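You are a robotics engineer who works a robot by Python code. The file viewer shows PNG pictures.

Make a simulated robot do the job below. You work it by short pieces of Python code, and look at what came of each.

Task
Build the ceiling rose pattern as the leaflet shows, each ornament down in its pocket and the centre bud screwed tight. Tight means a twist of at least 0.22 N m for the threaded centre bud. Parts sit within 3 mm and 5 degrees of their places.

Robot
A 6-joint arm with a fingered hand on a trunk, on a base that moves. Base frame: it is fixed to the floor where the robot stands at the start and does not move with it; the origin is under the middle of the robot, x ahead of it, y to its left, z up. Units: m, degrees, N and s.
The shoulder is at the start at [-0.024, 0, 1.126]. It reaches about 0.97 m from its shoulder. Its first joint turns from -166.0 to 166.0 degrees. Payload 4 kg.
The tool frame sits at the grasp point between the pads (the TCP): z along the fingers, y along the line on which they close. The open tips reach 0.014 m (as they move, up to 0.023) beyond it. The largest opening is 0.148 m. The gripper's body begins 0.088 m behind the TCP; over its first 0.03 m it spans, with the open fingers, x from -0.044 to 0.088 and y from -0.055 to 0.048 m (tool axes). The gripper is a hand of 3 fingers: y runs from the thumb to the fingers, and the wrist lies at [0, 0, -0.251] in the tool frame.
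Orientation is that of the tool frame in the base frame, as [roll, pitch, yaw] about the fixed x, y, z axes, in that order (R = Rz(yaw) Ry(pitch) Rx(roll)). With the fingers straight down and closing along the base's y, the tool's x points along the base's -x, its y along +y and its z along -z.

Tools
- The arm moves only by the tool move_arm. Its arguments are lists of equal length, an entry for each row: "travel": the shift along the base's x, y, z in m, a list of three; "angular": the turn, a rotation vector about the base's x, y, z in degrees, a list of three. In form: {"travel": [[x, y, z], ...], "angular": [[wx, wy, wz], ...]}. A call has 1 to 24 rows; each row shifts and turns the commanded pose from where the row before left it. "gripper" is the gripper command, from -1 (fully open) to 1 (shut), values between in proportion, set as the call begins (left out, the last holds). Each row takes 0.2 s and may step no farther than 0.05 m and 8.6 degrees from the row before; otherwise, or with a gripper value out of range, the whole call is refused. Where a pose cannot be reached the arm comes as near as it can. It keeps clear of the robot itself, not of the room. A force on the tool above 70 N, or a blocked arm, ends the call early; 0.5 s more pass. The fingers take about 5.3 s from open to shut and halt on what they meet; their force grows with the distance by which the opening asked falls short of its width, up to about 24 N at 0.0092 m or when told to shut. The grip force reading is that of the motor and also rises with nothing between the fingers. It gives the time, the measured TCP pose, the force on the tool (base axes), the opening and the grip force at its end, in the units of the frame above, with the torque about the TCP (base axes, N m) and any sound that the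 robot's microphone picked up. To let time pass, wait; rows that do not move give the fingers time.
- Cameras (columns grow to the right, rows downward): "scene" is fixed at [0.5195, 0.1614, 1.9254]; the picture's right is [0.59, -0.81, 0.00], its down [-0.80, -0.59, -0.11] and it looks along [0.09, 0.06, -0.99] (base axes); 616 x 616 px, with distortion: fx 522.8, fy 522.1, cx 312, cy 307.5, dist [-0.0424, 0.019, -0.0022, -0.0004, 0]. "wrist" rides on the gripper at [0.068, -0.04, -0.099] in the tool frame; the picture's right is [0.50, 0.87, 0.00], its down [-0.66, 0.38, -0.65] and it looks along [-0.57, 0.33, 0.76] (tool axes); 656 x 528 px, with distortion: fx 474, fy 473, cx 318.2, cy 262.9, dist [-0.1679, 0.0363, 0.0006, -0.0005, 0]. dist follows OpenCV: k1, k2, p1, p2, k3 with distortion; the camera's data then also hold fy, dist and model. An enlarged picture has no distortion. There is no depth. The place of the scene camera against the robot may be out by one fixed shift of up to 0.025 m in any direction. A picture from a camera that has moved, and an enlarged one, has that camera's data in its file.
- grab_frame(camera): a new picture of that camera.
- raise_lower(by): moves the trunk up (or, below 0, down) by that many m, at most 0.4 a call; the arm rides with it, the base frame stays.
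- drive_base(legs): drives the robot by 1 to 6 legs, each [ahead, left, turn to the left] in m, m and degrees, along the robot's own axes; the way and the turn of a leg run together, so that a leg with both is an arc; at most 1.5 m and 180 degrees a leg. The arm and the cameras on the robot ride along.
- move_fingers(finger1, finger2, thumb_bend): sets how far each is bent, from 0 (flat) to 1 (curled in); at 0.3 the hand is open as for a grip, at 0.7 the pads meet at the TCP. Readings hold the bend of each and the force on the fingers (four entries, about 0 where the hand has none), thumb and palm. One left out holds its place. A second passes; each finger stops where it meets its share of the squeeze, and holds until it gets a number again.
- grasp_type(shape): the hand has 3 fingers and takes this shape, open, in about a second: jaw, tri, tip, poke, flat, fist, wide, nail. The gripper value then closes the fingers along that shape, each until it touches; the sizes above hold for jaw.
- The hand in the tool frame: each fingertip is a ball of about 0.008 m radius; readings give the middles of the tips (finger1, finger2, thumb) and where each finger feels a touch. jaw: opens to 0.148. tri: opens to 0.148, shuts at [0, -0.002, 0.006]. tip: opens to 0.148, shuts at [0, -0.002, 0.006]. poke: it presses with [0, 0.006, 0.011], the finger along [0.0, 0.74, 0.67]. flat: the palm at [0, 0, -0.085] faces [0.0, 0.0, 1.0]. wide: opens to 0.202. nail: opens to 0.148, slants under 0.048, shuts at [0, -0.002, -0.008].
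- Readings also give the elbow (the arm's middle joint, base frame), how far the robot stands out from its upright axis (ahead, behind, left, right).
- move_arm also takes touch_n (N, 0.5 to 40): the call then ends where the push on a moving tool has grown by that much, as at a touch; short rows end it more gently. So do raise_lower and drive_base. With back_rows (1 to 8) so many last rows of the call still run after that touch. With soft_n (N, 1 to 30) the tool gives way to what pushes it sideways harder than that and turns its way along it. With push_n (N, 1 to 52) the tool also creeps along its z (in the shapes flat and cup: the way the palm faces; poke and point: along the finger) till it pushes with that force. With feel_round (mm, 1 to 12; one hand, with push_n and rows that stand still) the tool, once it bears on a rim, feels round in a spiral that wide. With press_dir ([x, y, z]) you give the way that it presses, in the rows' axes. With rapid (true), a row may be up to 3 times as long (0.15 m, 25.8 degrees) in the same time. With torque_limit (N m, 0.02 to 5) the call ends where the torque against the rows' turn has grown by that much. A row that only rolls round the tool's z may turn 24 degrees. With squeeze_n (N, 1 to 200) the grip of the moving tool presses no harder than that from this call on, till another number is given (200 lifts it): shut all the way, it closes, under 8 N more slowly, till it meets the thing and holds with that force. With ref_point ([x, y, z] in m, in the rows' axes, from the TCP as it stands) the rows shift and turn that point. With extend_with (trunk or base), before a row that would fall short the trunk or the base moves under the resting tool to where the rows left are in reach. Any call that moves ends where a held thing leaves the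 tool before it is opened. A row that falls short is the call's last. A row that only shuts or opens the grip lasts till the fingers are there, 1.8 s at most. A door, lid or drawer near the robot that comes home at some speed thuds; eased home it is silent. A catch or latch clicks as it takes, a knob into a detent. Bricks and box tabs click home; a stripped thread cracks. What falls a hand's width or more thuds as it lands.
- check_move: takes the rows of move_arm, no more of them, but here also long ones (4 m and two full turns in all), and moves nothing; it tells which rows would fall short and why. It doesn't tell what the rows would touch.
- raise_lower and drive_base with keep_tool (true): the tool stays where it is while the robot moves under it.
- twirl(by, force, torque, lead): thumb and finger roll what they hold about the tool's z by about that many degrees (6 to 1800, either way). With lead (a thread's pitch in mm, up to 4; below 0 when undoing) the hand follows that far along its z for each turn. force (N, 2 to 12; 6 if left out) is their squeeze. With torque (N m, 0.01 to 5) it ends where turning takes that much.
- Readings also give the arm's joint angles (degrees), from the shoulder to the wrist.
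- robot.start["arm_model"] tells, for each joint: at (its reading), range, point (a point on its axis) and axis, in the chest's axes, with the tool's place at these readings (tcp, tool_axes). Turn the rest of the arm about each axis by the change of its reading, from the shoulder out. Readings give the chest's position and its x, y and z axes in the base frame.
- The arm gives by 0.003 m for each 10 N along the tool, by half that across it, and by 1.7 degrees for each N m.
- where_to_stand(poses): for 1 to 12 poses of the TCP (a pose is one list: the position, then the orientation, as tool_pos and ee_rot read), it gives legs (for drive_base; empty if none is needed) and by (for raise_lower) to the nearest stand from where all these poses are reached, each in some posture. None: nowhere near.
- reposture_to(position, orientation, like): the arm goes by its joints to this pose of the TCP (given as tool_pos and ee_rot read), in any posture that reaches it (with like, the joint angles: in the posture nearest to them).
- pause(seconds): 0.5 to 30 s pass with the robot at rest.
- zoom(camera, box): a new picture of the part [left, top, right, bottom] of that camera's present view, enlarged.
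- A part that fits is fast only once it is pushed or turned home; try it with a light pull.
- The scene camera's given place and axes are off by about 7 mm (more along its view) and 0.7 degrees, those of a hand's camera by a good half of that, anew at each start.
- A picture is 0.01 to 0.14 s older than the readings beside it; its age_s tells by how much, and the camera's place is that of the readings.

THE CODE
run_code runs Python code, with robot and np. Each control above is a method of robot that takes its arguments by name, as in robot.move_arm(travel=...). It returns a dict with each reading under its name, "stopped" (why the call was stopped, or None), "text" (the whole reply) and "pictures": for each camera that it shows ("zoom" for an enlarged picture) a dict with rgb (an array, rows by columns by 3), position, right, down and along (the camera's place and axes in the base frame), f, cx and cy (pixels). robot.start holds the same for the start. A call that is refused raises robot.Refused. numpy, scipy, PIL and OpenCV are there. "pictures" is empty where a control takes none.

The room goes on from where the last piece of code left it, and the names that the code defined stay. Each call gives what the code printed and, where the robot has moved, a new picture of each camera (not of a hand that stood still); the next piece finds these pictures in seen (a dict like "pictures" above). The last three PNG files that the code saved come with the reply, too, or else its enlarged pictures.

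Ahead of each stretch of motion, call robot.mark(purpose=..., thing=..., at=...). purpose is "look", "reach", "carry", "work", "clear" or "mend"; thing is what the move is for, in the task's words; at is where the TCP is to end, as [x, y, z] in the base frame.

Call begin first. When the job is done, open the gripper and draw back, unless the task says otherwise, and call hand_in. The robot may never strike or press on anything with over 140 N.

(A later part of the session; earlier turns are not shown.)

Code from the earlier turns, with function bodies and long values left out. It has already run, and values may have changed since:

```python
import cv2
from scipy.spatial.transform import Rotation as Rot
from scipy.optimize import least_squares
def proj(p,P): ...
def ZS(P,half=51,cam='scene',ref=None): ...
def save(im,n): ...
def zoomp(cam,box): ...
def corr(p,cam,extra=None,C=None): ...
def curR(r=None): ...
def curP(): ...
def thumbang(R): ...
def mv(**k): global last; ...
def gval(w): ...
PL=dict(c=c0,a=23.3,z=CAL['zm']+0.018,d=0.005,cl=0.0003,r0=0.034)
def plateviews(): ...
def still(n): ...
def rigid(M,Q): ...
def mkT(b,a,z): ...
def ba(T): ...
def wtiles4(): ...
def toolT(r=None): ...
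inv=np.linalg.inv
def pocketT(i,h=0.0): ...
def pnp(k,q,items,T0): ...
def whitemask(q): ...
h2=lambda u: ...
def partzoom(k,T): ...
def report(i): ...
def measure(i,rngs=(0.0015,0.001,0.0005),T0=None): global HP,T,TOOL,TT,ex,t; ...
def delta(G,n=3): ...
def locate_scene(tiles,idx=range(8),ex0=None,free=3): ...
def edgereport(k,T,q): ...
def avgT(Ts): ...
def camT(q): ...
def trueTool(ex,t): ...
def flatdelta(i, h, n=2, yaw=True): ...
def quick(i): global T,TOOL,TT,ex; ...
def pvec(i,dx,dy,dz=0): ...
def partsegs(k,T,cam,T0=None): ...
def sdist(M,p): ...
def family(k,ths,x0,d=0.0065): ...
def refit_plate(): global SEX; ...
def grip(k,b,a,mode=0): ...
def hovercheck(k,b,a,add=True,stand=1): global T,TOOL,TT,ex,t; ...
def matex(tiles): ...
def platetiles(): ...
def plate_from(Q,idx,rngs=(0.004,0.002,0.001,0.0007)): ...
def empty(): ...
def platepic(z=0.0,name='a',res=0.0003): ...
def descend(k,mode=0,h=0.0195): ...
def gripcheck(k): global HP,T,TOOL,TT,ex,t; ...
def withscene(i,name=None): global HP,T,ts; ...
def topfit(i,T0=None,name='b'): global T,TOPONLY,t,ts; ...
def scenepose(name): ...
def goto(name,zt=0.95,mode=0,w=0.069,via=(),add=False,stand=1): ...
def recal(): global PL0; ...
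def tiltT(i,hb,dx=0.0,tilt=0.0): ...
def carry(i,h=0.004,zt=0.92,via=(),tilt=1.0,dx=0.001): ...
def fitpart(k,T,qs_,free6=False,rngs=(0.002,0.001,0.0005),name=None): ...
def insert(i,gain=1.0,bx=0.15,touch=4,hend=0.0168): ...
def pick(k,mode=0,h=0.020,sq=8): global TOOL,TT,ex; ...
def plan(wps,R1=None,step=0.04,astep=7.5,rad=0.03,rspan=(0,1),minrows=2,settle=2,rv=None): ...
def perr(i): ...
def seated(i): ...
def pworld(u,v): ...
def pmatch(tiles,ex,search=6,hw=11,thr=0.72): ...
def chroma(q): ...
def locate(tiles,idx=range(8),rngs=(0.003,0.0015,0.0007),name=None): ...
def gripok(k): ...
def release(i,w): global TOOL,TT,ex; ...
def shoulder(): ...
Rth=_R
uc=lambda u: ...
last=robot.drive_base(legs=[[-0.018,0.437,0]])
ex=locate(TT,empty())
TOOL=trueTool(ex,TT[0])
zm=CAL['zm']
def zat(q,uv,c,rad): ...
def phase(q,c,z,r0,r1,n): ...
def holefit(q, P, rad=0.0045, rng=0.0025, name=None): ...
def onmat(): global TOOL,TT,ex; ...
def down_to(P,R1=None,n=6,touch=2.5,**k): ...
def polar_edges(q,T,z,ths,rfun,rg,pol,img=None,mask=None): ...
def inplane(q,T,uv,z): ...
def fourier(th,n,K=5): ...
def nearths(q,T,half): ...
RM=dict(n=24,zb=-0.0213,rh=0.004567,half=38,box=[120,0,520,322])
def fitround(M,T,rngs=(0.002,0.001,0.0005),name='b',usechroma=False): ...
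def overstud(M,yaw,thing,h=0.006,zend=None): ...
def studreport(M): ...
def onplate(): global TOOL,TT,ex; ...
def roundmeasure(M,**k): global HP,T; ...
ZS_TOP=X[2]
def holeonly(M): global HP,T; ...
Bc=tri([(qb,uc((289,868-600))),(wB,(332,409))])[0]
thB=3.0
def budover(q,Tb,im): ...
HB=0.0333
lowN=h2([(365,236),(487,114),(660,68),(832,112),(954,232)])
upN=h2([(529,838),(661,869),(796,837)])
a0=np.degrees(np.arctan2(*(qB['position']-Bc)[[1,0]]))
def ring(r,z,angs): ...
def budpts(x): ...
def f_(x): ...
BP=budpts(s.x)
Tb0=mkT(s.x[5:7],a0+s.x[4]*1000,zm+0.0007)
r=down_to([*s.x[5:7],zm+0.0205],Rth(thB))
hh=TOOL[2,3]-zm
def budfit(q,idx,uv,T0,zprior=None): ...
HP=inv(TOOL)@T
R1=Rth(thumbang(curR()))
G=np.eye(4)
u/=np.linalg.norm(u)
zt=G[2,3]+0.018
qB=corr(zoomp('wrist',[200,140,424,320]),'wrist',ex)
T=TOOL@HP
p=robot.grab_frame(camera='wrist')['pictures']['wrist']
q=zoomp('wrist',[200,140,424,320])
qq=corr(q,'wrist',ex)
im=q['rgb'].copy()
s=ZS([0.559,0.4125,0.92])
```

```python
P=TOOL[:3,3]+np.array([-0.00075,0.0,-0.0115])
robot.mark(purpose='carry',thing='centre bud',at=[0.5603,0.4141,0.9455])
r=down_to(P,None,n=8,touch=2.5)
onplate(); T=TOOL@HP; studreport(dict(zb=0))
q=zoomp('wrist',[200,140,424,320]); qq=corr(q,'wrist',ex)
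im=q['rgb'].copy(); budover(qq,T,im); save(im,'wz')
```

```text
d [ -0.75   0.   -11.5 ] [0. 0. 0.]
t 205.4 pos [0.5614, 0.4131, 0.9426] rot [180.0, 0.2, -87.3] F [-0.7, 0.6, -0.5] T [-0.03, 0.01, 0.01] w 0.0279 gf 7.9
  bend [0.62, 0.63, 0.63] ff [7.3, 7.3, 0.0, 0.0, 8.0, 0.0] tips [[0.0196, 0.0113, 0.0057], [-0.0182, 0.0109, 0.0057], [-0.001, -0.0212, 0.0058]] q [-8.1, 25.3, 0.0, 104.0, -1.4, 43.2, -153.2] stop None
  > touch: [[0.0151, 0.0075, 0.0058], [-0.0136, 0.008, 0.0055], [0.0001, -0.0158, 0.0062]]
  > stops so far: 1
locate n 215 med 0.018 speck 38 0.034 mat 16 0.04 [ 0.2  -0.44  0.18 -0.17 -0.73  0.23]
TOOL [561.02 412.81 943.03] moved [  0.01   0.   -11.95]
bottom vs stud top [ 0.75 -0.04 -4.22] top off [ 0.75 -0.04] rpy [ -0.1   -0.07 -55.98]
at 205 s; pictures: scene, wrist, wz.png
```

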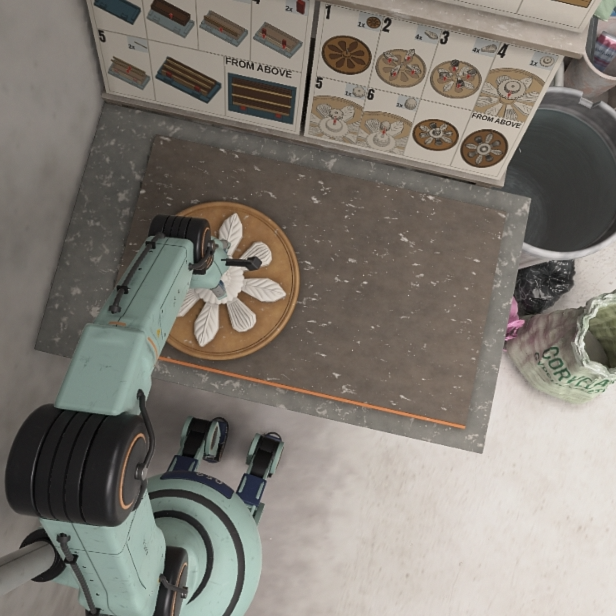

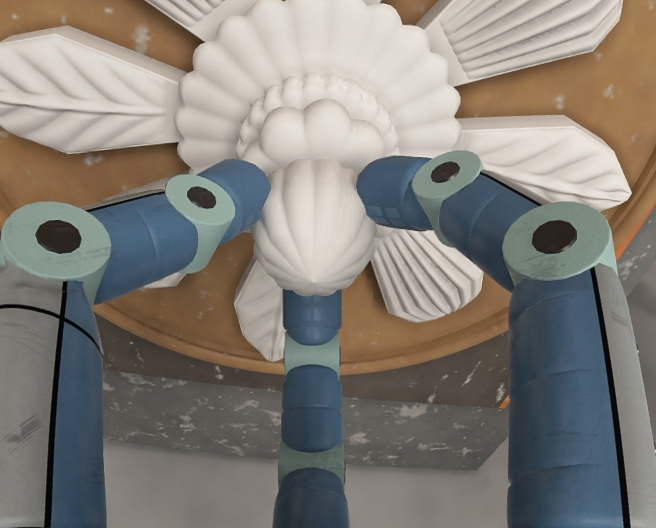

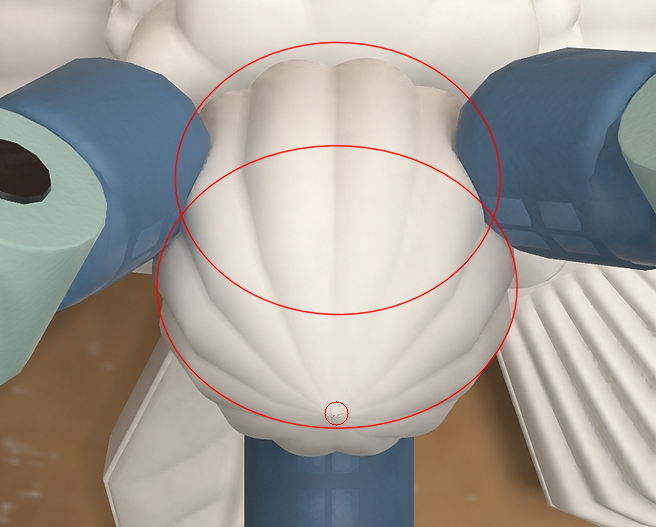

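```python
P=TOOL[:3,3]+np.array([-0.0005,0.0,-0.008])
robot.mark(purpose='carry',thing='centre bud',at=[0.5603,0.4136,0.938])
r=down_to(P,None,n=10,touch=2.5)
onplate(); T=TOOL@HP; studreport(dict(zb=0))
q=zoomp('wrist',[200,140,424,320]); qq=corr(q,'wrist',ex)
im=q['rgb'].copy(); budover(qq,T,im); save(im,'wz')
```

```text
d [-0.5  0.  -8. ] [0. 0. 0.]
t 207.5 pos [0.5616, 0.4125, 0.9393] rot [180.0, 0.2, -87.3] F [-1.0, -0.7, 1.3] T [-0.02, 0.0, -0.02] w 0.0282 gf 7.5
  bend [0.62, 0.63, 0.63] ff [8.0, 7.3, 0.0, 0.1, 7.8, 0.1] tips [[0.0196, 0.0113, 0.0057], [-0.0182, 0.0109, 0.0057], [-0.001, -0.0212, 0.0058]] q [-8.1, 25.7, 0.0, 104.2, -1.4, 42.7, -153.2] stop stopped in row 8: the force on the tool changed by as much as was asked; the commanded pose now lies on the row's line, as far along as the tool got
  > touch: [[0.0148, 0.0091, 0.0063], [-0.0137, 0.0076, 0.0063], [0.0004, -0.0156, 0.0057]]
  > stops so far: 1
  > stopped in row 8: the force on the tool changed by as much as was asked; the commanded pose now lies on the row's line, as far along as the tool got
locate n 216 med 0.02 speck 37 0.032 mat 16 0.044 [ 0.12 -0.76 -0.03 -0.78 -0.18 -2.3 ]
TOOL [560.53 412.58 939.03] moved [-0.49 -0.23 -4.01]
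bottom vs stud top [ 0.26 -0.27 -8.23] top off [ 0.26 -0.27] rpy [ -0.11  -0.07 -55.98]
at 207 s; pictures: scene, wrist, wz.png
```

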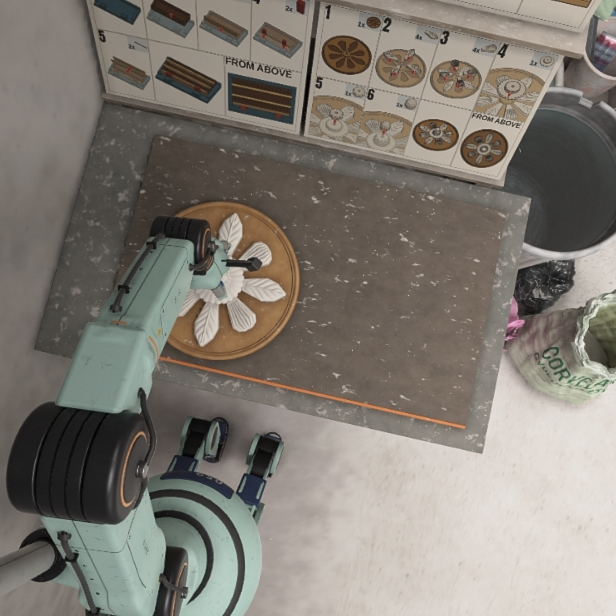

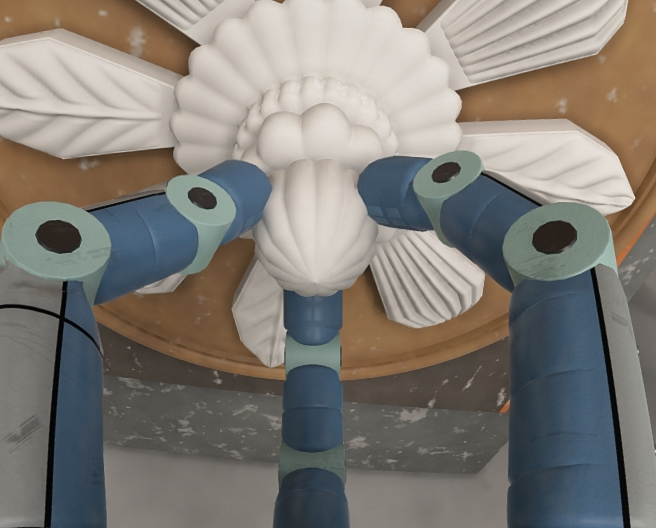

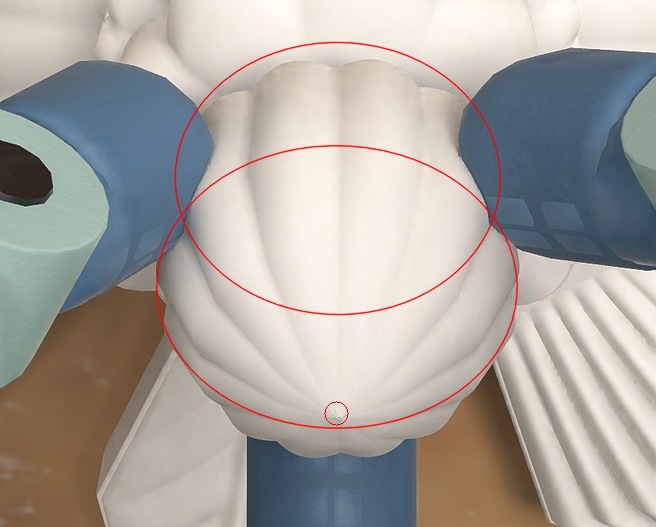

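```python
robot.mark(purpose='work',thing='centre bud',at=[0.5600,0.4130,0.938])
Z0=TOOL[2,3]
n=13
try:
    r=mv(travel=[[0,0,0]]*n,angular=[[0,0,-23.9]]*n,push_n=3,torque_limit=0.15,ref_point=[-0.001,-0.0002,0])
except robot.Refused as e:
    print('refused',e)
onplate(); T=TOOL@HP; studreport(dict(zb=0))
q=zoomp('wrist',[200,140,424,320]); qq=corr(q,'wrist',ex)
im=q['rgb'].copy(); budover(qq,T,im); save(im,'wz')
```

```text
t 210.7 pos [0.5596, 0.4136, 0.938] rot [179.9, 0.2, -38.0] F [-1.1, -2.1, 2.6] T [-0.02, -0.01, 0.04] w 0.0267 gf 8.0
  bend [0.62, 0.62, 0.63] ff [8.8, 8.4, 0.1, 0.0, 7.3, 0.0] tips [[0.019, 0.0123, 0.0057], [-0.0182, 0.0109, 0.0057], [-0.001, -0.0212, 0.0058]] q [-8.2, 25.9, 0.0, 104.1, -1.3, 42.7, 157.4] stop None
  > touch: [[0.014, 0.0084, 0.0052], [-0.0139, 0.0075, 0.006], [0.0002, -0.0153, 0.0063]]
  > stops so far: 1
locate n 226 med 0.028 speck 40 0.034 mat 13 0.029 [ 1.48  1.35 -0.36  0.18 -0.43  2.55]
TOOL [560.52 413.55 937.79] moved [-0.01  0.97 -1.24]
bottom vs stud top [ 0.85  0.01 -9.47] top off [0.85 0.01] rpy [ 0.04  0.06 -6.57]
at 211 s; pictures: scene, wrist, wz.png
```

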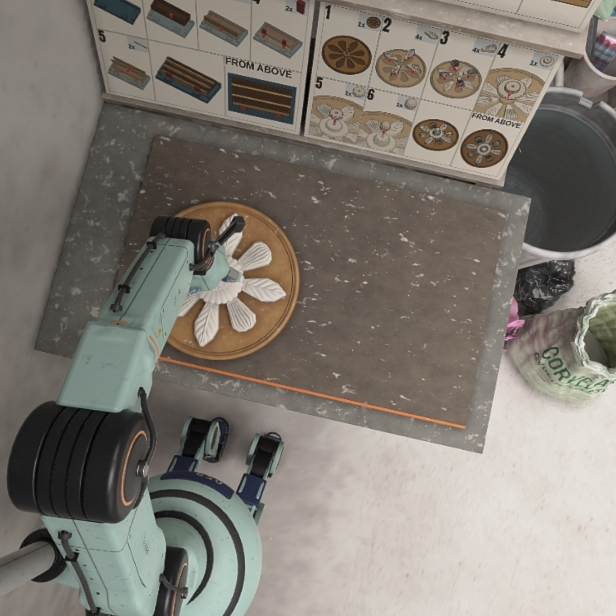

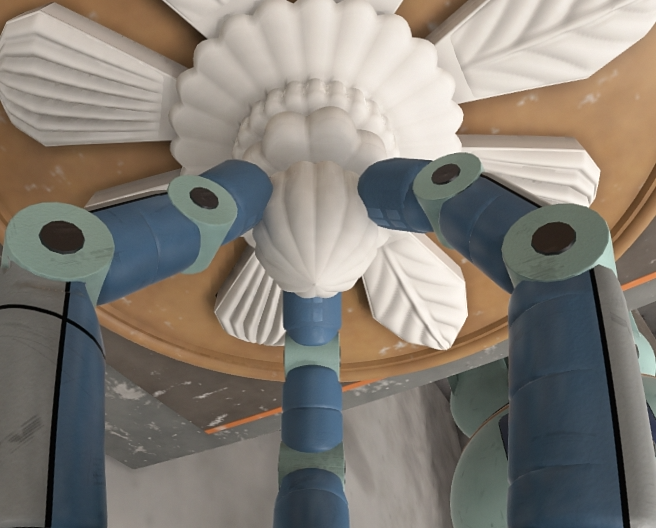

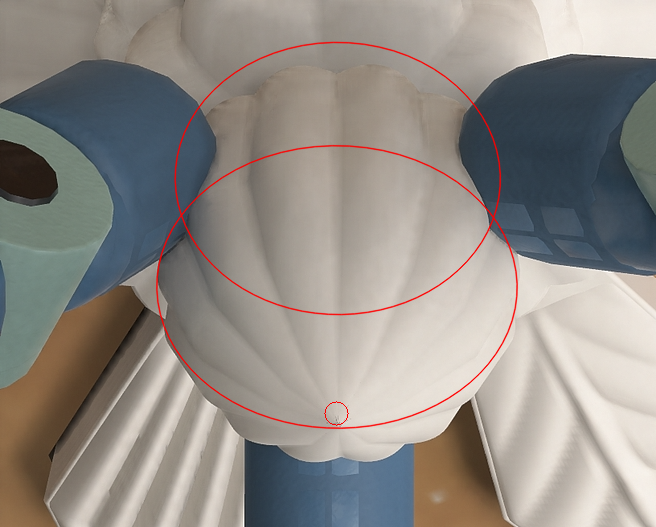

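```python
print(RM)
def rosview(z,name,half=0.075,N=600):
    q=zoomp('wrist',[150,0,480,265]); qq=corr(q,'wrist',ex)
    xs=np.linspace(half,-half,N)
    X,Y=np.meshgrid(xs,xs,indexing='ij')
    P=np.stack([PL['c'][0]+X,PL['c'][1]+Y,0*X+z],-1).reshape(-1,3)
    uv=proj(qq,P).reshape(N,N,2).astype(np.float32)
    im=cv2.remap(q['rgb'],uv[...,0],uv[...,1],cv2.INTER_CUBIC)
    for k in range(8):
        a=np.radians(PL['a']+45*k)
        p0=(N/2-np.sin(a)*0.02/half*N/2,N/2-np.cos(a)*0.02/half*N/2);p1=(N/2-np.sin(a)*N/2,N/2-np.cos(a)*N/2)
        cv2.line(im,tuple(int(v) for v in p0),tuple(int(v) for v in p1),(255,0,0) if k%2==0 else (0,0,255),1)
    return im
a=rosview(PL['z']+0.022,'a');b=rosview(PL['z']+0.042,'b')
save(np.hstack([a,b]),'ros')
```

```text
{'n': 24, 'zb': -0.0213, 'rh': 0.004567, 'half': 38, 'box': [120, 0, 520, 322], 'co': array([ 0.0513,  0.0013, -0.0002,  0.0001, -0.    ,  0.    ,  0.0001, -0.    , -0.    , -0.    , -0.    ])}
at 211 s; pictures: ros.png
```

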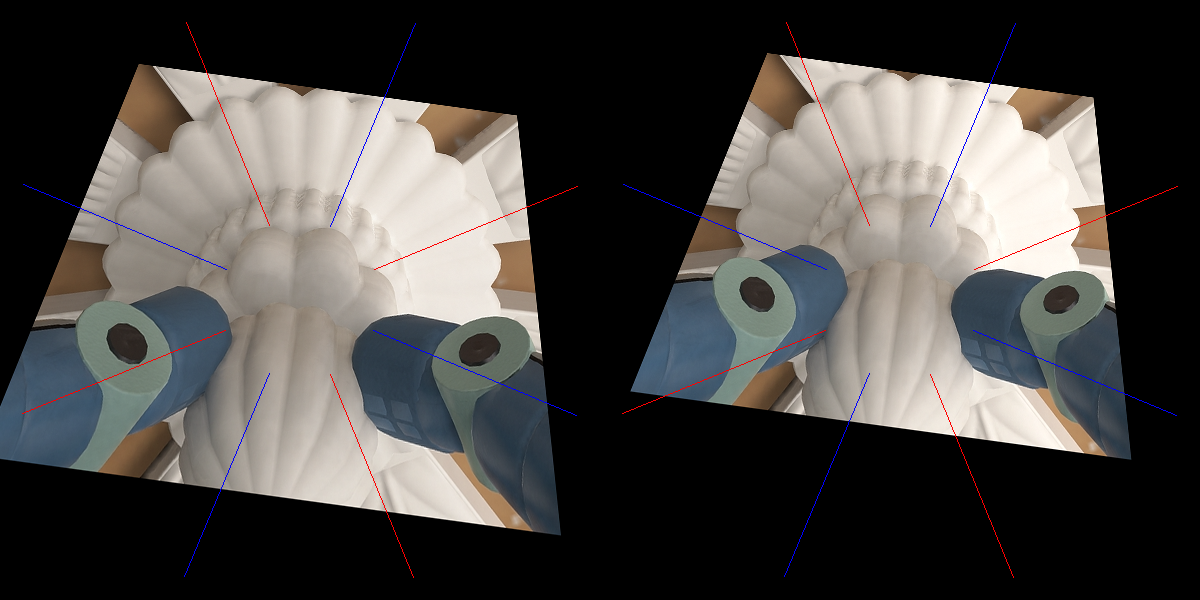

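```python
GC=np.array([0.00045,0.0009,0])
STUD=np.array([PL['c'][0]+0.0001,PL['c'][1]])
def rollback(deg=None):
    q7=last['joint angles'][6]
    deg=deg or (q7+163)
    n=int(np.ceil(deg/23.9))
    ref=TOOL[:3,:3]@GC; d=STUD-(TOOL[:2,3]+ref[:2]); print('recentre',(d*1000).round(2),'deg',deg)
    tr=[[0,0,0]]+[[d[0]/n,d[1]/n,0]]*n; an=[[0,0,0]]+[[0,0,deg/n]]*n
    mv(travel=tr,angular=an,gripper=gval(0.041),ref_point=ref.tolist())
    onplate(); ref=TOOL[:3,:3]@GC; print('grip centre off',((TOOL[:2,3]+ref[:2]-STUD)*1000).round(2))
def budpic(name):
    q=zoomp('wrist',[200,140,424,320]); qq=corr(q,'wrist',ex); im=q['rgb'].copy()
    for k in range(0,7):
        u=proj(qq,np.array([*STUD,0.9156+HB+k*0.001]))[0]; cv2.line(im,(int(u[0])-30,int(round(u[1]))),(int(u[0])-14,int(round(u[1]))),(255,0,0) if k==0 else (0,0,255),1)
    save(im,name); return qq
robot.mark(purpose='work',thing='centre bud',at=[0.5600,0.4130,0.9368])
rollback()
qa=budpic('b1')
```

```text
recentre [-1.07 -0.04] deg 320.4
t 214.9 pos [0.559, 0.4141, 0.9364] rot [179.9, -0.1, -77.1] F [-0.2, -0.1, -0.2] T [0.01, 0.02, 0.01] w 0.0393 gf 0.0
  bend [0.59, 0.59, 0.59] ff [0.0, 0.0, 0.0, 0.0, 0.0, 0.0] tips [[0.025, 0.0137, 0.0059], [-0.0244, 0.0151, 0.0076], [-0.0002, -0.0282, 0.0063]] q [-8.3, 25.9, 0.0, 104.5, -1.6, 42.1, -163.1] stop None
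  > stops so far: 1
locate n 220 med 0.019 speck 34 0.036 mat 16 0.05 [-0.14 -0.12  0.25 -1.05  0.03  0.06]
TOOL [559.77 412.98 935.76] moved [-0.75 -0.57 -2.02]
grip centre off [-0.26 -0.19]
at 215 s; pictures: scene, wrist, b1.png
```

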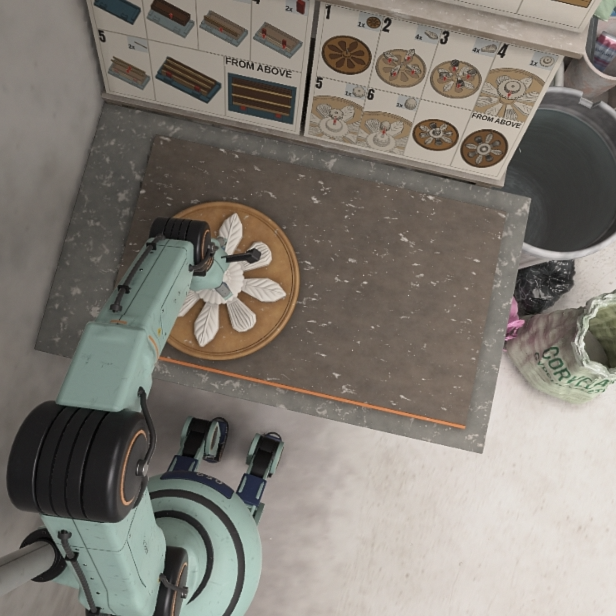

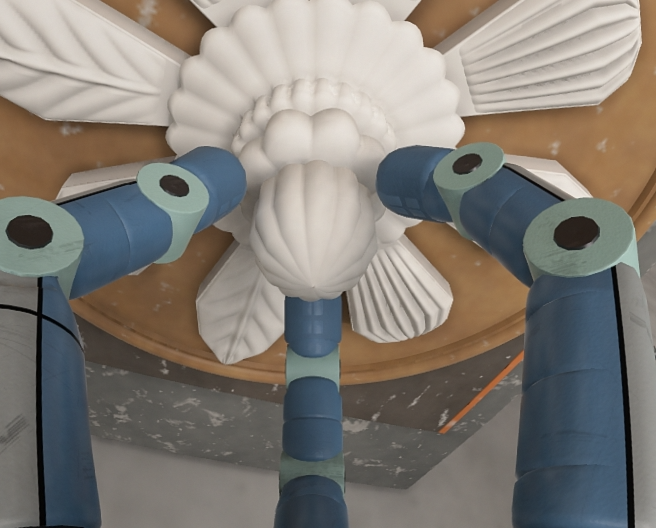

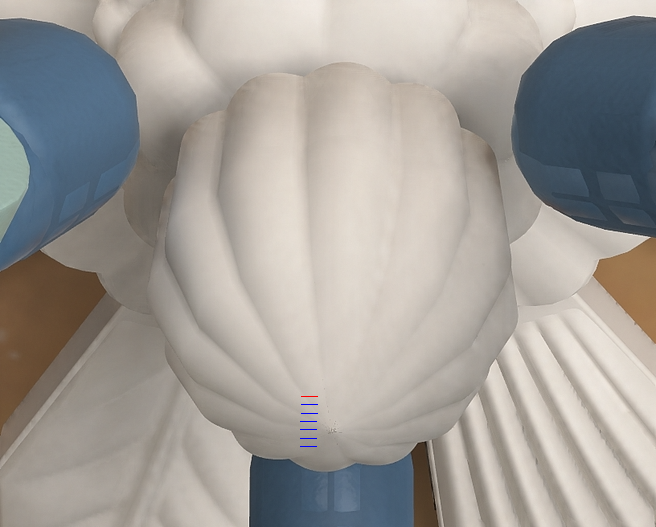

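```python
def stroke(deg=None,lim=0.15,sq=10,step=23.9):
    q7=last['joint angles'][6]
    deg=deg or (165-q7)
    n=int(np.ceil(deg/step)); ref=TOOL[:3,:3]@GC
    tr=[[0,0,0]]+[[0,0,-0.00125*deg/360/n]]*n; an=[[0,0,0]]+[[0,0,-deg/n]]*n
    r=mv(travel=tr,angular=an,gripper=1,squeeze_n=sq,torque_limit=lim,ref_point=ref.tolist())
    onplate(); return r
robot.mark(purpose='work',thing='centre bud',at=[0.5600,0.4130,0.9352])
try:
    r=stroke(); qb_=budpic('b2')
except robot.Refused as e:
    print('refused',e)
```

```text
t 219.3 pos [0.5602, 0.4142, 0.935] rot [-179.9, 0.1, -45.7] F [-0.1, -0.3, -1.0] T [0.01, 0.02, 0.02] w 0.0274 gf 10.1
  bend [0.62, 0.63, 0.63] ff [9.6, 8.7, 0.0, 0.0, 9.5, 0.1] tips [[0.0198, 0.0119, 0.0057], [-0.0176, 0.0116, 0.006], [0.0, -0.0203, 0.0067]] q [-8.3, 26.0, 0.0, 104.6, -1.5, 41.9, 165.5] stop None
  > touch: [[0.0145, 0.0099, 0.0069], [-0.0136, 0.0079, 0.0059], [0.0016, -0.0166, 0.0051]]
  > stops so far: 1
locate n 170 med 0.019 speck 35 0.028 mat 11 0.014 [ 1.04  0.57  0.86  1.22 -0.26 -1.05]
TOOL [559.81 413.82 934.4 ] moved [ 0.04  0.84 -1.36]
at 219 s; pictures: scene, wrist, b2.png
```

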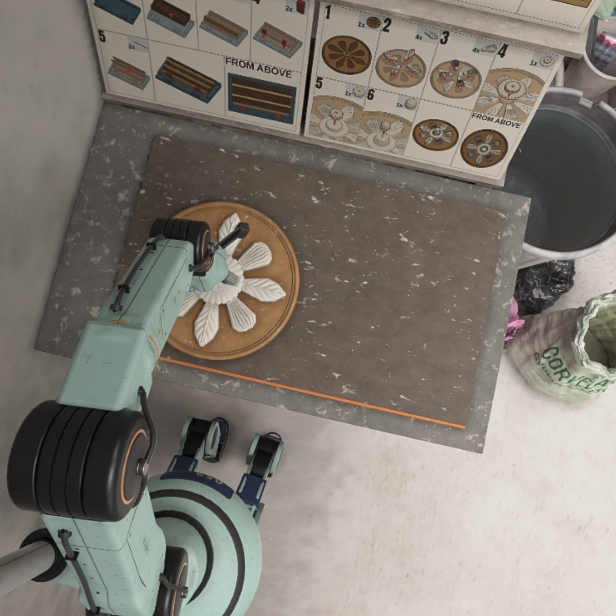

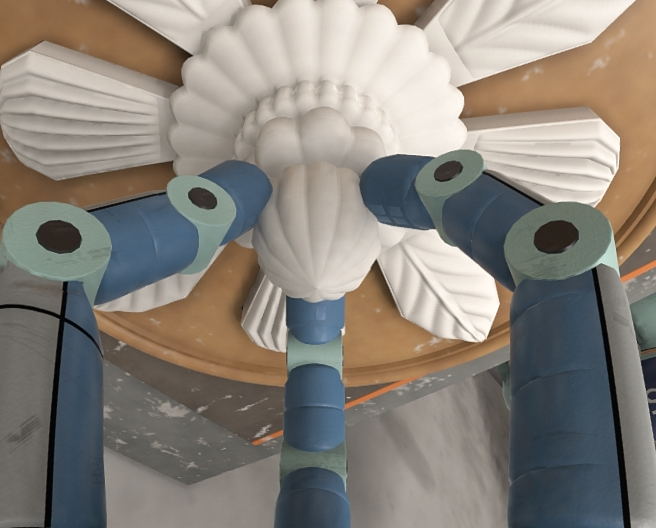

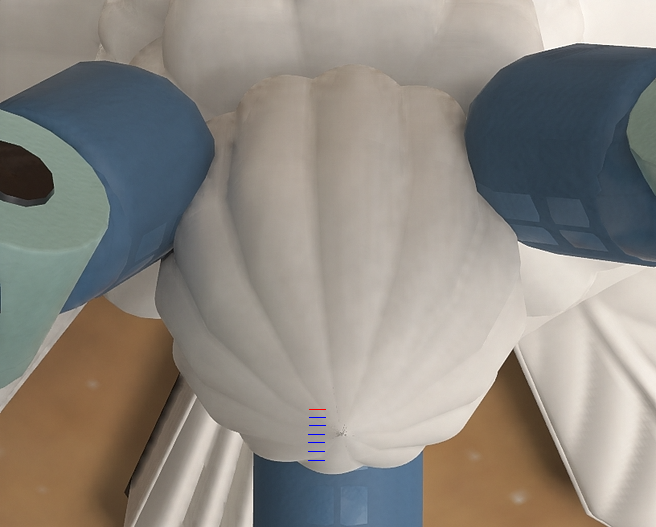

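```python
def rollback(deg=None,z=None):
    q7=last['joint angles'][6]
    deg=deg or (q7+163)
    n=int(np.ceil(deg/23.9))
    ref=TOOL[:3,:3]@GC; d=STUD-(TOOL[:2,3]+ref[:2]); dz=0 if z is None else z-TOOL[2,3]
    print('recentre',(d*1000).round(2),round(dz*1000,2),'deg',deg)
    tr=[[0,0,0]]+[[d[0]/n,d[1]/n,dz/n]]*n; an=[[0,0,0]]+[[0,0,deg/n]]*n
    mv(travel=tr,angular=an,gripper=gval(0.041),ref_point=ref.tolist())
    onplate(); ref=TOOL[:3,:3]@GC; off=TOOL[:2,3]+ref[:2]-STUD; print('grip centre off',(off*1000).round(2)); return off
robot.mark(purpose='work',thing='centre bud',at=[0.5600,0.4135,0.9355])
off=rollback(z=0.9362)
if np.linalg.norm(off)<0.0012 and last['stopped'] is None:
    r=stroke(sq=12); qb_=budpic('b3')
```

```text
recentre [-0.23 -0.34] 1.8 deg 328.5
t 223.4 pos [0.5601, 0.4133, 0.9363] rot [179.8, 0.1, -77.0] F [0.2, 0.1, -0.4] T [-0.01, 0.02, 0.0] w 0.0397 gf 0.1
  bend [0.59, 0.59, 0.59] ff [0.0, 0.0, 0.0, 0.1, 0.1, 0.1] tips [[0.0248, 0.0158, 0.0064], [-0.0254, 0.0142, 0.006], [0.0006, -0.0283, 0.0065]] q [-8.3, 25.8, 0.0, 104.4, -1.6, 42.4, -163.2] stop None
  > stops so far: 1
locate n 225 med 0.018 speck 35 0.037 mat 16 0.045 [ 0.42 -0.48 -0.2   0.92  0.93 -0.81]
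TOOL [559.72 413.14 936.73] moved [-0.08 -0.68  2.33]
grip centre off [-0.3  -0.03]
t 227.4 pos [0.5591, 0.4143, 0.9345] rot [179.6, 0.0, -45.4] F [1.4, -2.3, -0.3] T [-0.02, -0.03, 0.04] w 0.0289 gf 12.4
  bend [0.62, 0.63, 0.62] ff [12.5, 10.1, 0.0, 0.1, 10.8, 0.1] tips [[0.0203, 0.0123, 0.0058], [-0.0177, 0.0114, 0.0058], [0.0003, -0.0213, 0.0052]] q [-8.4, 26.0, 0.0, 104.4, -1.8, 42.3, 165.4] stop None
  > touch: [[0.0146, 0.0106, 0.0064], [-0.0145, 0.0076, 0.0057], [0.0008, -0.0158, 0.0051]]
  > stops so far: 1
locate n 177 med 0.021 speck 37 0.03 mat 11 0.017 [-0.03  0.15 -0.44  0.23 -0.2   0.26]
TOOL [559.43 413.38 934.84] moved [-0.29  0.24 -1.89]
at 227 s; pictures: scene, wrist, b3.png
```

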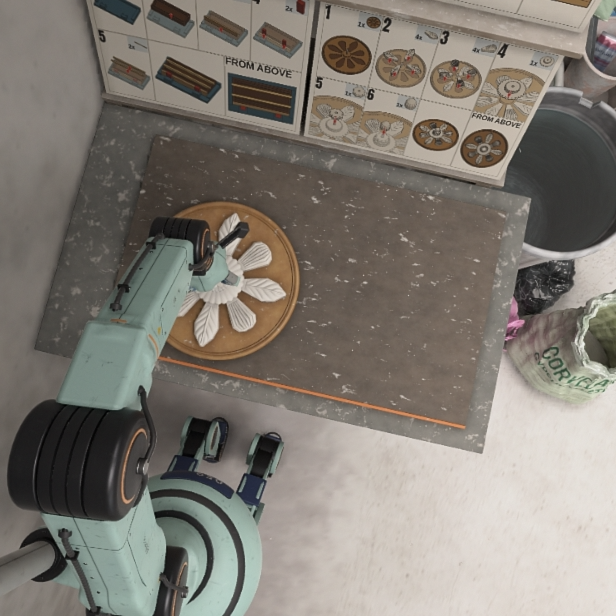

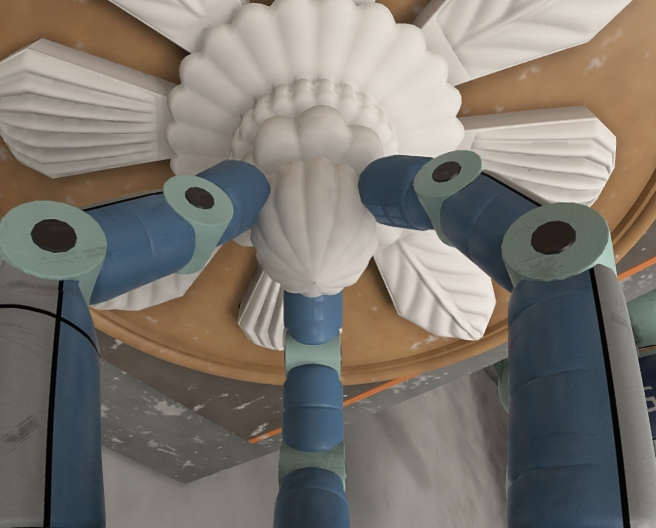

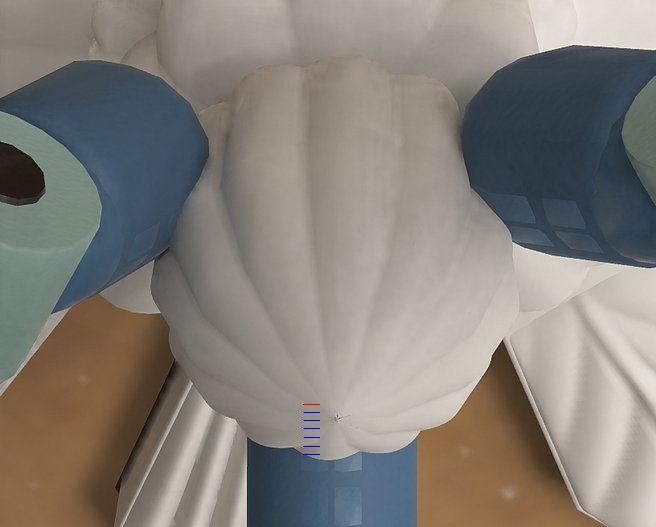

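```python
def stroke2(angles,lim,sq,grip=True):
    ref=TOOL[:3,:3]@GC
    tr=[[0,0,-0.00125*a/360] for a in angles]; an=[[0,0,-a] for a in angles]
    if grip: tr=[[0,0,0]]+tr; an=[[0,0,0]]+an
    r=mv(travel=tr,angular=an,gripper=1,squeeze_n=sq,torque_limit=lim,ref_point=ref.tolist())
    onplate(); return r
robot.mark(purpose='work',thing='centre bud',at=[0.5598,0.4138,0.9345])
off=rollback(z=0.9355)
if np.linalg.norm(off)<0.0012 and last['stopped'] is None:
    r=stroke2([23.9]*9+[20,18,15,12,12,12,12,12],0.12,8); qb_=budpic('b4')
```

```text
recentre [0.14 0.1 ] 0.66 deg 328.4
t 231.5 pos [0.5597, 0.4154, 0.9356] rot [179.9, -0.1, -76.6] F [-0.7, -0.5, -0.4] T [0.02, 0.03, -0.03] w 0.0413 gf 0.1
  bend [0.59, 0.59, 0.59] ff [0.0, 0.0, 0.1, 0.1, 0.1, 0.0] tips [[0.0251, 0.0154, 0.0056], [-0.0248, 0.0144, 0.0062], [0.0, -0.0275, 0.0056]] q [-8.4, 26.0, 0.0, 104.3, -1.8, 42.3, -163.2] stop None
  > stops so far: 1
locate n 221 med 0.016 speck 34 0.043 mat 16 0.044 [-0.15 -0.12 -0.77 -1.35 -0.08 -1.27]
TOOL [559.84 413.78 935.42] moved [0.41 0.4  0.58]
grip centre off [-0.18  0.6 ]
t 236.2 pos [0.5583, 0.4147, 0.9338] rot [179.8, -0.1, -45.2] F [-1.8, -0.7, 0.7] T [0.0, 0.01, 0.01] w 0.0295 gf 7.8
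  bend [0.61, 0.63, 0.62] ff [7.5, 6.4, 0.1, 0.0, 6.7, 0.1] tips [[0.0212, 0.0114, 0.0061], [-0.0183, 0.0104, 0.0057], [-0.0001, -0.0215, 0.0056]] q [-8.5, 26.2, 0.0, 104.3, -1.9, 42.3, 165.5] stop None
  > touch: [[0.0156, 0.0101, 0.0046], [-0.013, 0.0092, 0.0062], [0.0015, -0.0159, 0.0059]]
  > stops so far: 1
locate n 179 med 0.023 speck 37 0.036 mat 11 0.025 [ 0.84 -0.99  0.2   1.39  1.27  1.67]
TOOL [559.39 414.2  934.1 ] moved [-0.45  0.42 -1.32]
at 236 s; pictures: scene, wrist, b4.png
```

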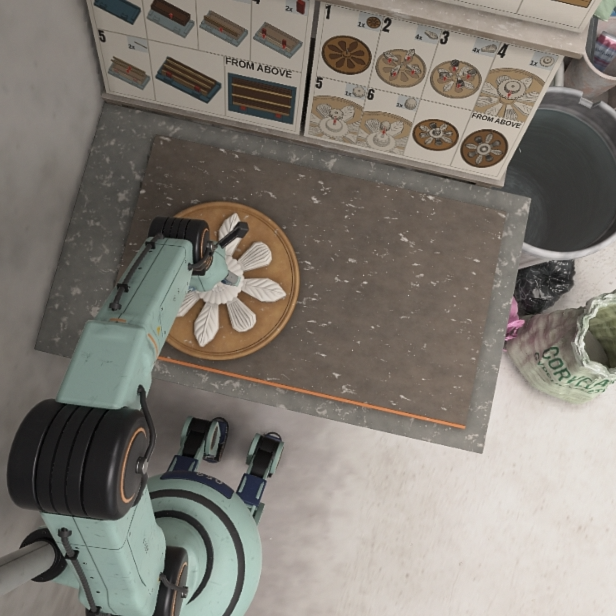

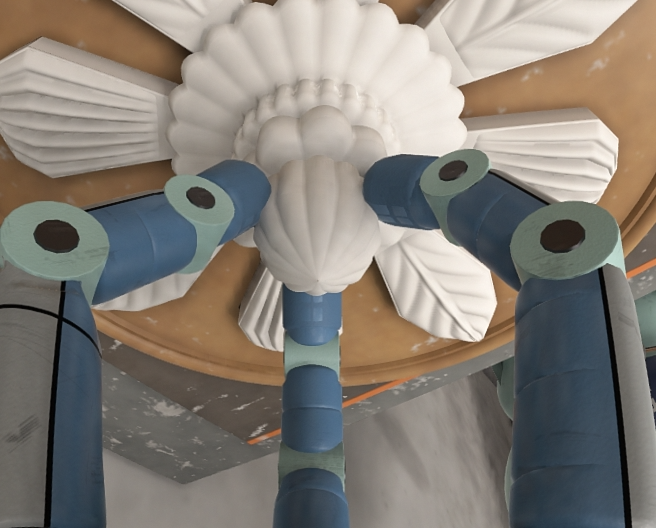

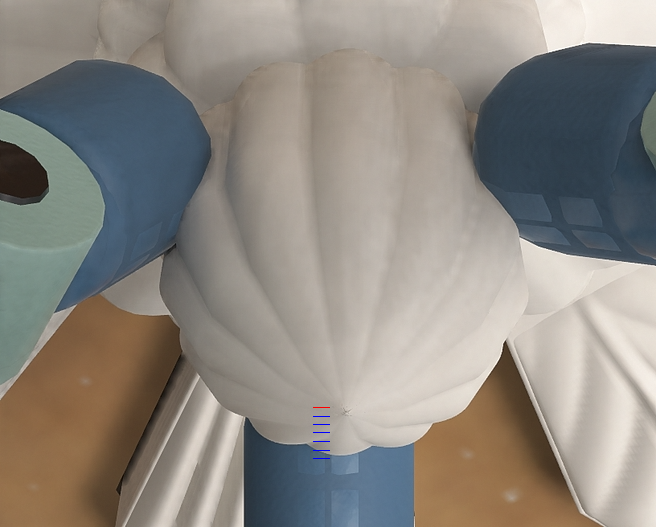

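```python
robot.mark(purpose='work',thing='centre bud',at=[0.5595,0.4135,0.9340])
off=rollback(deg=300,z=0.9347)
if np.linalg.norm(off)<0.0012 and last['stopped'] is None:
    r=stroke2([20,18,15,12,10]+[8]*18,0.15,15); qb_=budpic('b5')
    save(np.hstack([rosview(PL['z']+0.022,'a'),rosview(PL['z']+0.042,'b')]),'ros')
```

```text
recentre [ 0.18 -0.71] 0.6 deg 300
t 240.0 pos [0.5592, 0.412, 0.9348] rot [179.7, -0.2, -104.7] F [0.9, -0.1, 0.3] T [0.0, 0.0, 0.0] w 0.0417 gf 0.1
  bend [0.59, 0.59, 0.59] ff [0.0, 0.0, 0.1, 0.1, 0.0, 0.1] tips [[0.0252, 0.0154, 0.0064], [-0.0258, 0.0147, 0.0065], [-0.0003, -0.0277, 0.006]] q [-8.0, 26.0, 0.0, 104.5, -1.4, 42.3, -135.9] stop None
  > stops so far: 1
locate n 238 med 0.022 speck 45 0.031 mat 26 0.063 [ 0.23 -0.87  0.19  0.72 -1.05 -2.89]
TOOL [559.33 410.97 934.62] moved [-0.06 -3.22  0.52]
grip centre off [-0.91 -1.76]
at 240 s; pictures: scene, wrist, 924_zoom.png, 925_zoom.png, 926_zoom.png
```

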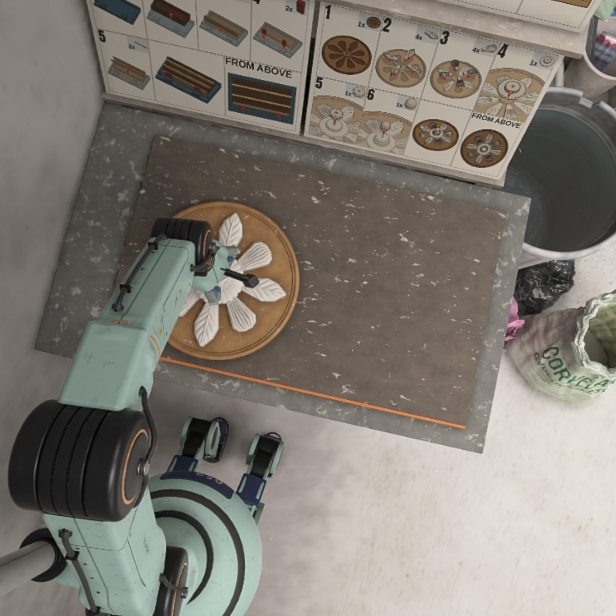

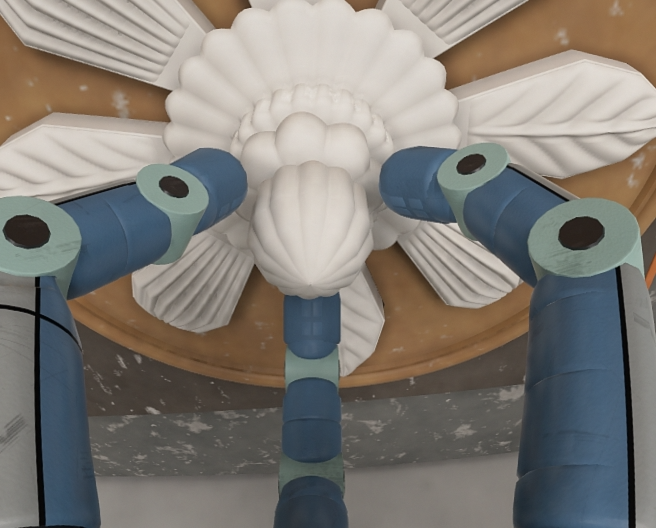

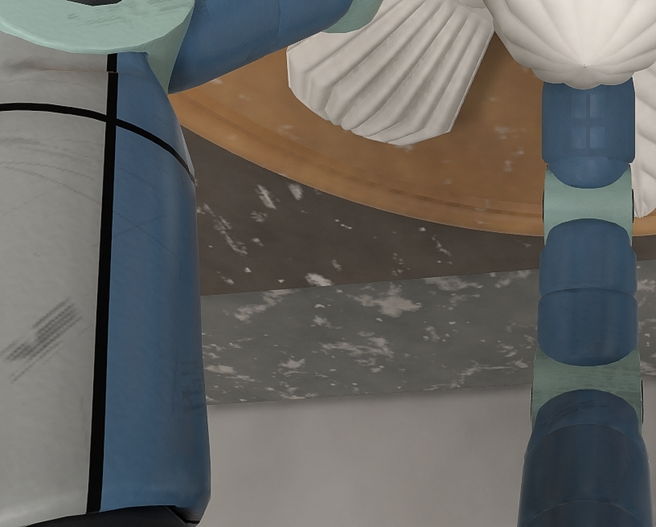

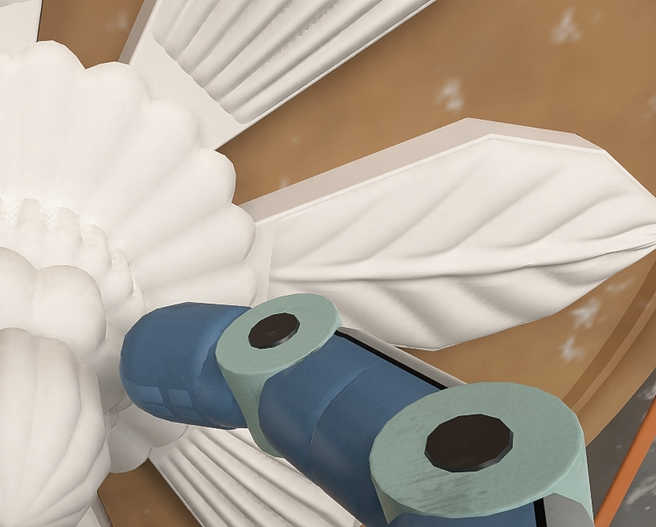

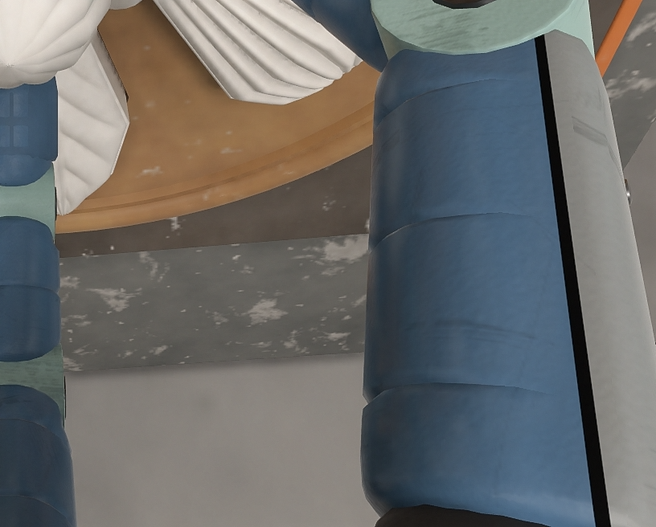

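```python
robot.mark(purpose='work',thing='centre bud',at=[0.5595,0.4135,0.9340])
r=mv(travel=[[0.0007,0.0013,0],[0,0,0],[0,0,0],[0,0,0]],angular=[[0,0,0]]*4,gripper=1,squeeze_n=15)
onplate(); ref=TOOL[:3,:3]@GC; off=TOOL[:2,3]+ref[:2]-STUD; print('off',(off*1000).round(2))
if np.linalg.norm(off)<0.0013 and np.linalg.norm(r['wrist_force'])<6:
    r=stroke2([20,18,15,12,10]+[8]*19,0.15,15,grip=False); qb_=budpic('b5')
    save(np.hstack([rosview(PL['z']+0.022,'a'),rosview(PL['z']+0.042,'b')]),'ros')
```

```text
t 241.2 pos [0.5603, 0.413, 0.9344] rot [179.8, -0.1, -105.0] F [-1.2, 0.0, -0.8] T [-0.01, -0.01, 0.04] w 0.0302 gf 14.5
  bend [0.63, 0.63, 0.62] ff [12.3, 12.5, 0.0, 0.0, 11.5, 0.0] tips [[0.0187, 0.0113, 0.0051], [-0.0187, 0.0111, 0.006], [-0.0001, -0.0216, 0.0049]] q [-8.1, 26.2, 0.0, 104.3, -1.4, 42.3, -135.6] stop None
  > mean force: [-0.09, 0.12, 0.24]
  > touch: [[0.0143, 0.0089, 0.0053], [-0.015, 0.008, 0.006], [0.001, -0.0157, 0.0047]]
  > stops so far: 1
locate n 226 med 0.02 speck 44 0.035 mat 22 0.061 [ 1.02 -1.81 -0.83 -0.25 -0.14 -0.54]
TOOL [559.91 411.82 934.11] moved [ 0.59  0.84 -0.52]
off [-0.32 -0.92]
t 246.1 pos [0.5602, 0.4141, 0.9341] rot [179.9, 0.0, 54.3] F [2.0, -0.8, 0.1] T [0.01, 0.01, 0.26] w 0.0302 gf 15.3
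  bend [0.63, 0.63, 0.62] ff [12.7, 14.6, 0.0, 0.0, 12.9, 0.0] tips [[0.0194, 0.0098, 0.0057], [-0.0173, 0.013, 0.0056], [-0.0001, -0.0216, 0.0049]] q [-8.3, 26.0, 0.0, 104.8, -1.7, 41.6, 65.4] stop stopped in row 22: the torque grew by the amount asked; the commanded pose is now the measured one
  > touch: [[0.0153, 0.0077, 0.0046], [-0.0132, 0.01, 0.0055], [0.0, -0.0159, 0.0054]]
  > stops so far: 1
  > stopped in row 22: the torque grew by the amount asked; the commanded pose is now the measured one
locate n 304 med 0.02 speck 16 0.066 mat 72 0.042 [ 0.38  1.89  0.95  0.23  1.   -0.19]
TOOL [558.73 414.14 933.39] moved [-1.18  2.33 -0.71]
at 246 s; pictures: scene, wrist, b5.png, ros.png
```

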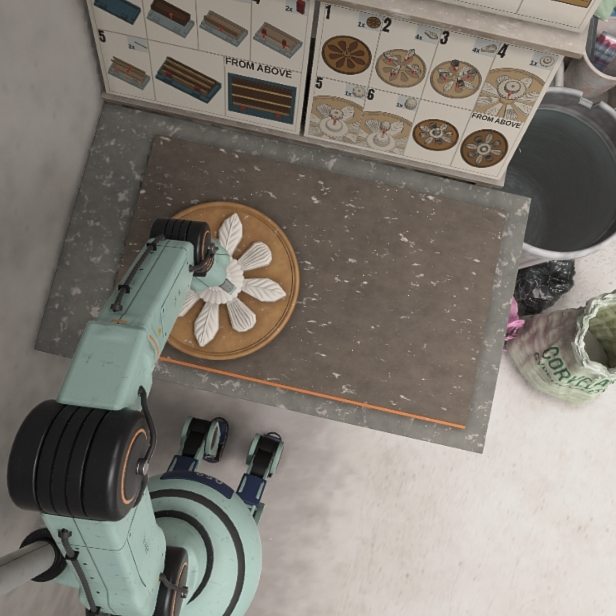

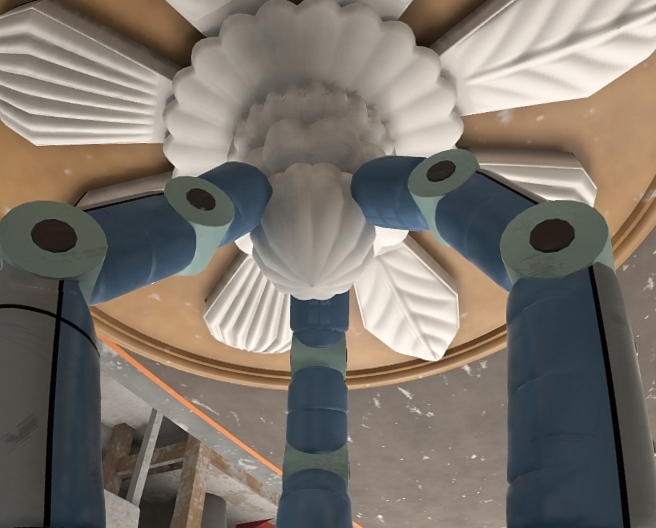

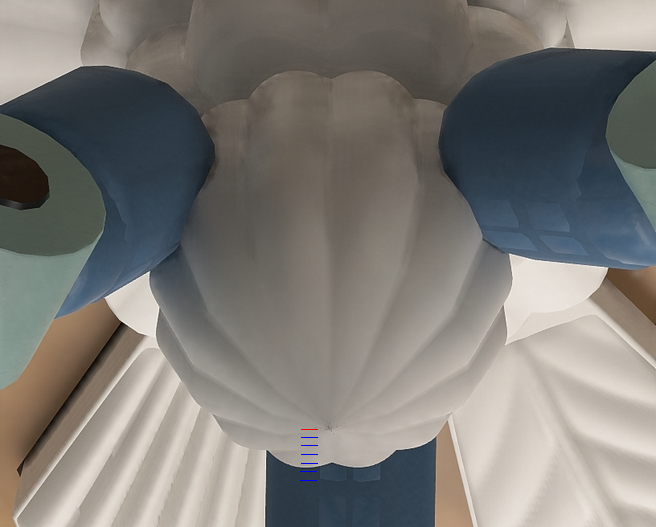

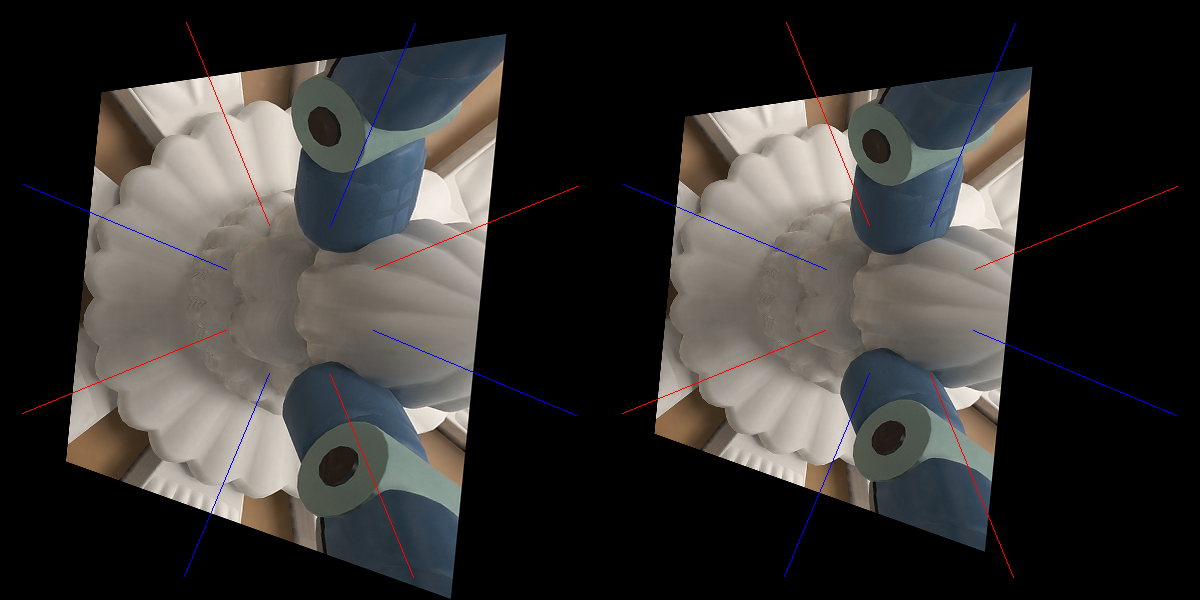

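```python
g=robot.grab_frame(camera='wrist'); print(g.keys()); print(g['text'][:400])
```

```text
dict_keys(['stopped', 'text', 'taken', 'pictures'])
taken
at 246 s; pictures: none, as the robot has not moved
```

```python
for i in range(3):
    last=robot.pause(seconds=0.5); print(last['torque'],last['wrist_force'],last['ee_rot'])
print(last['text'])
```

```text
[-0.01, 0.02, 0.26] [1.2, -0.4, 0.0] [179.9, 0.0, 54.4]
[0.03, -0.02, 0.28] [1.5, 0.4, 0.7] [179.9, 0.0, 54.4]
[-0.01, -0.05, 0.24] [1.5, 0.8, 0.2] [179.9, 0.0, 54.4]
clock: 247.6
tool_pos: [0.5602, 0.4142, 0.9341]
ee_rot: [179.9, 0.0, 54.4]
wrist_force: [1.5, 0.8, 0.2]
mean force: [1.83, 0.56, -0.34]
torque: [-0.01, -0.05, 0.24]
gripper_width: 0.0303
gripper_force: 15.2
shape: jaw
bend: [0.63, 0.63, 0.62]
finger forces: [12.5, 14.3, 0.0, 0.0, 12.6, 0.0]
fingertips: [[0.0177, 0.0119, 0.0045], [-0.0187, 0.0114, 0.0049], [-0.0001, -0.0216, 0.0049]]
touch: [[0.0138, 0.0088, 0.005], [-0.0158, 0.0083, 0.0049], [-0.0001, -0.0156, 0.0052]]
joint angles: [-8.3, 26.0, 0.0, 104.8, -1.7, 41.6, 65.3]
elbow: [0.3362, 0.2892, 1.4132]
trunk travel left (down, up): [-0.275, 0.042]
robot x, y, heading: [0.1454, 0.1859, 20.3]
stands out: [0.532, 0.278, 0.333, 0.26]
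chest position: [0.0945, 0.1655, 1.1295]
chest axes: [[0.9291, 0.3455, -0.1321], [-0.3485, 0.9373, 0.0], [0.1238, 0.046, 0.9912]]
stops so far: 1
at 248 s; pictures: scene, wrist
```

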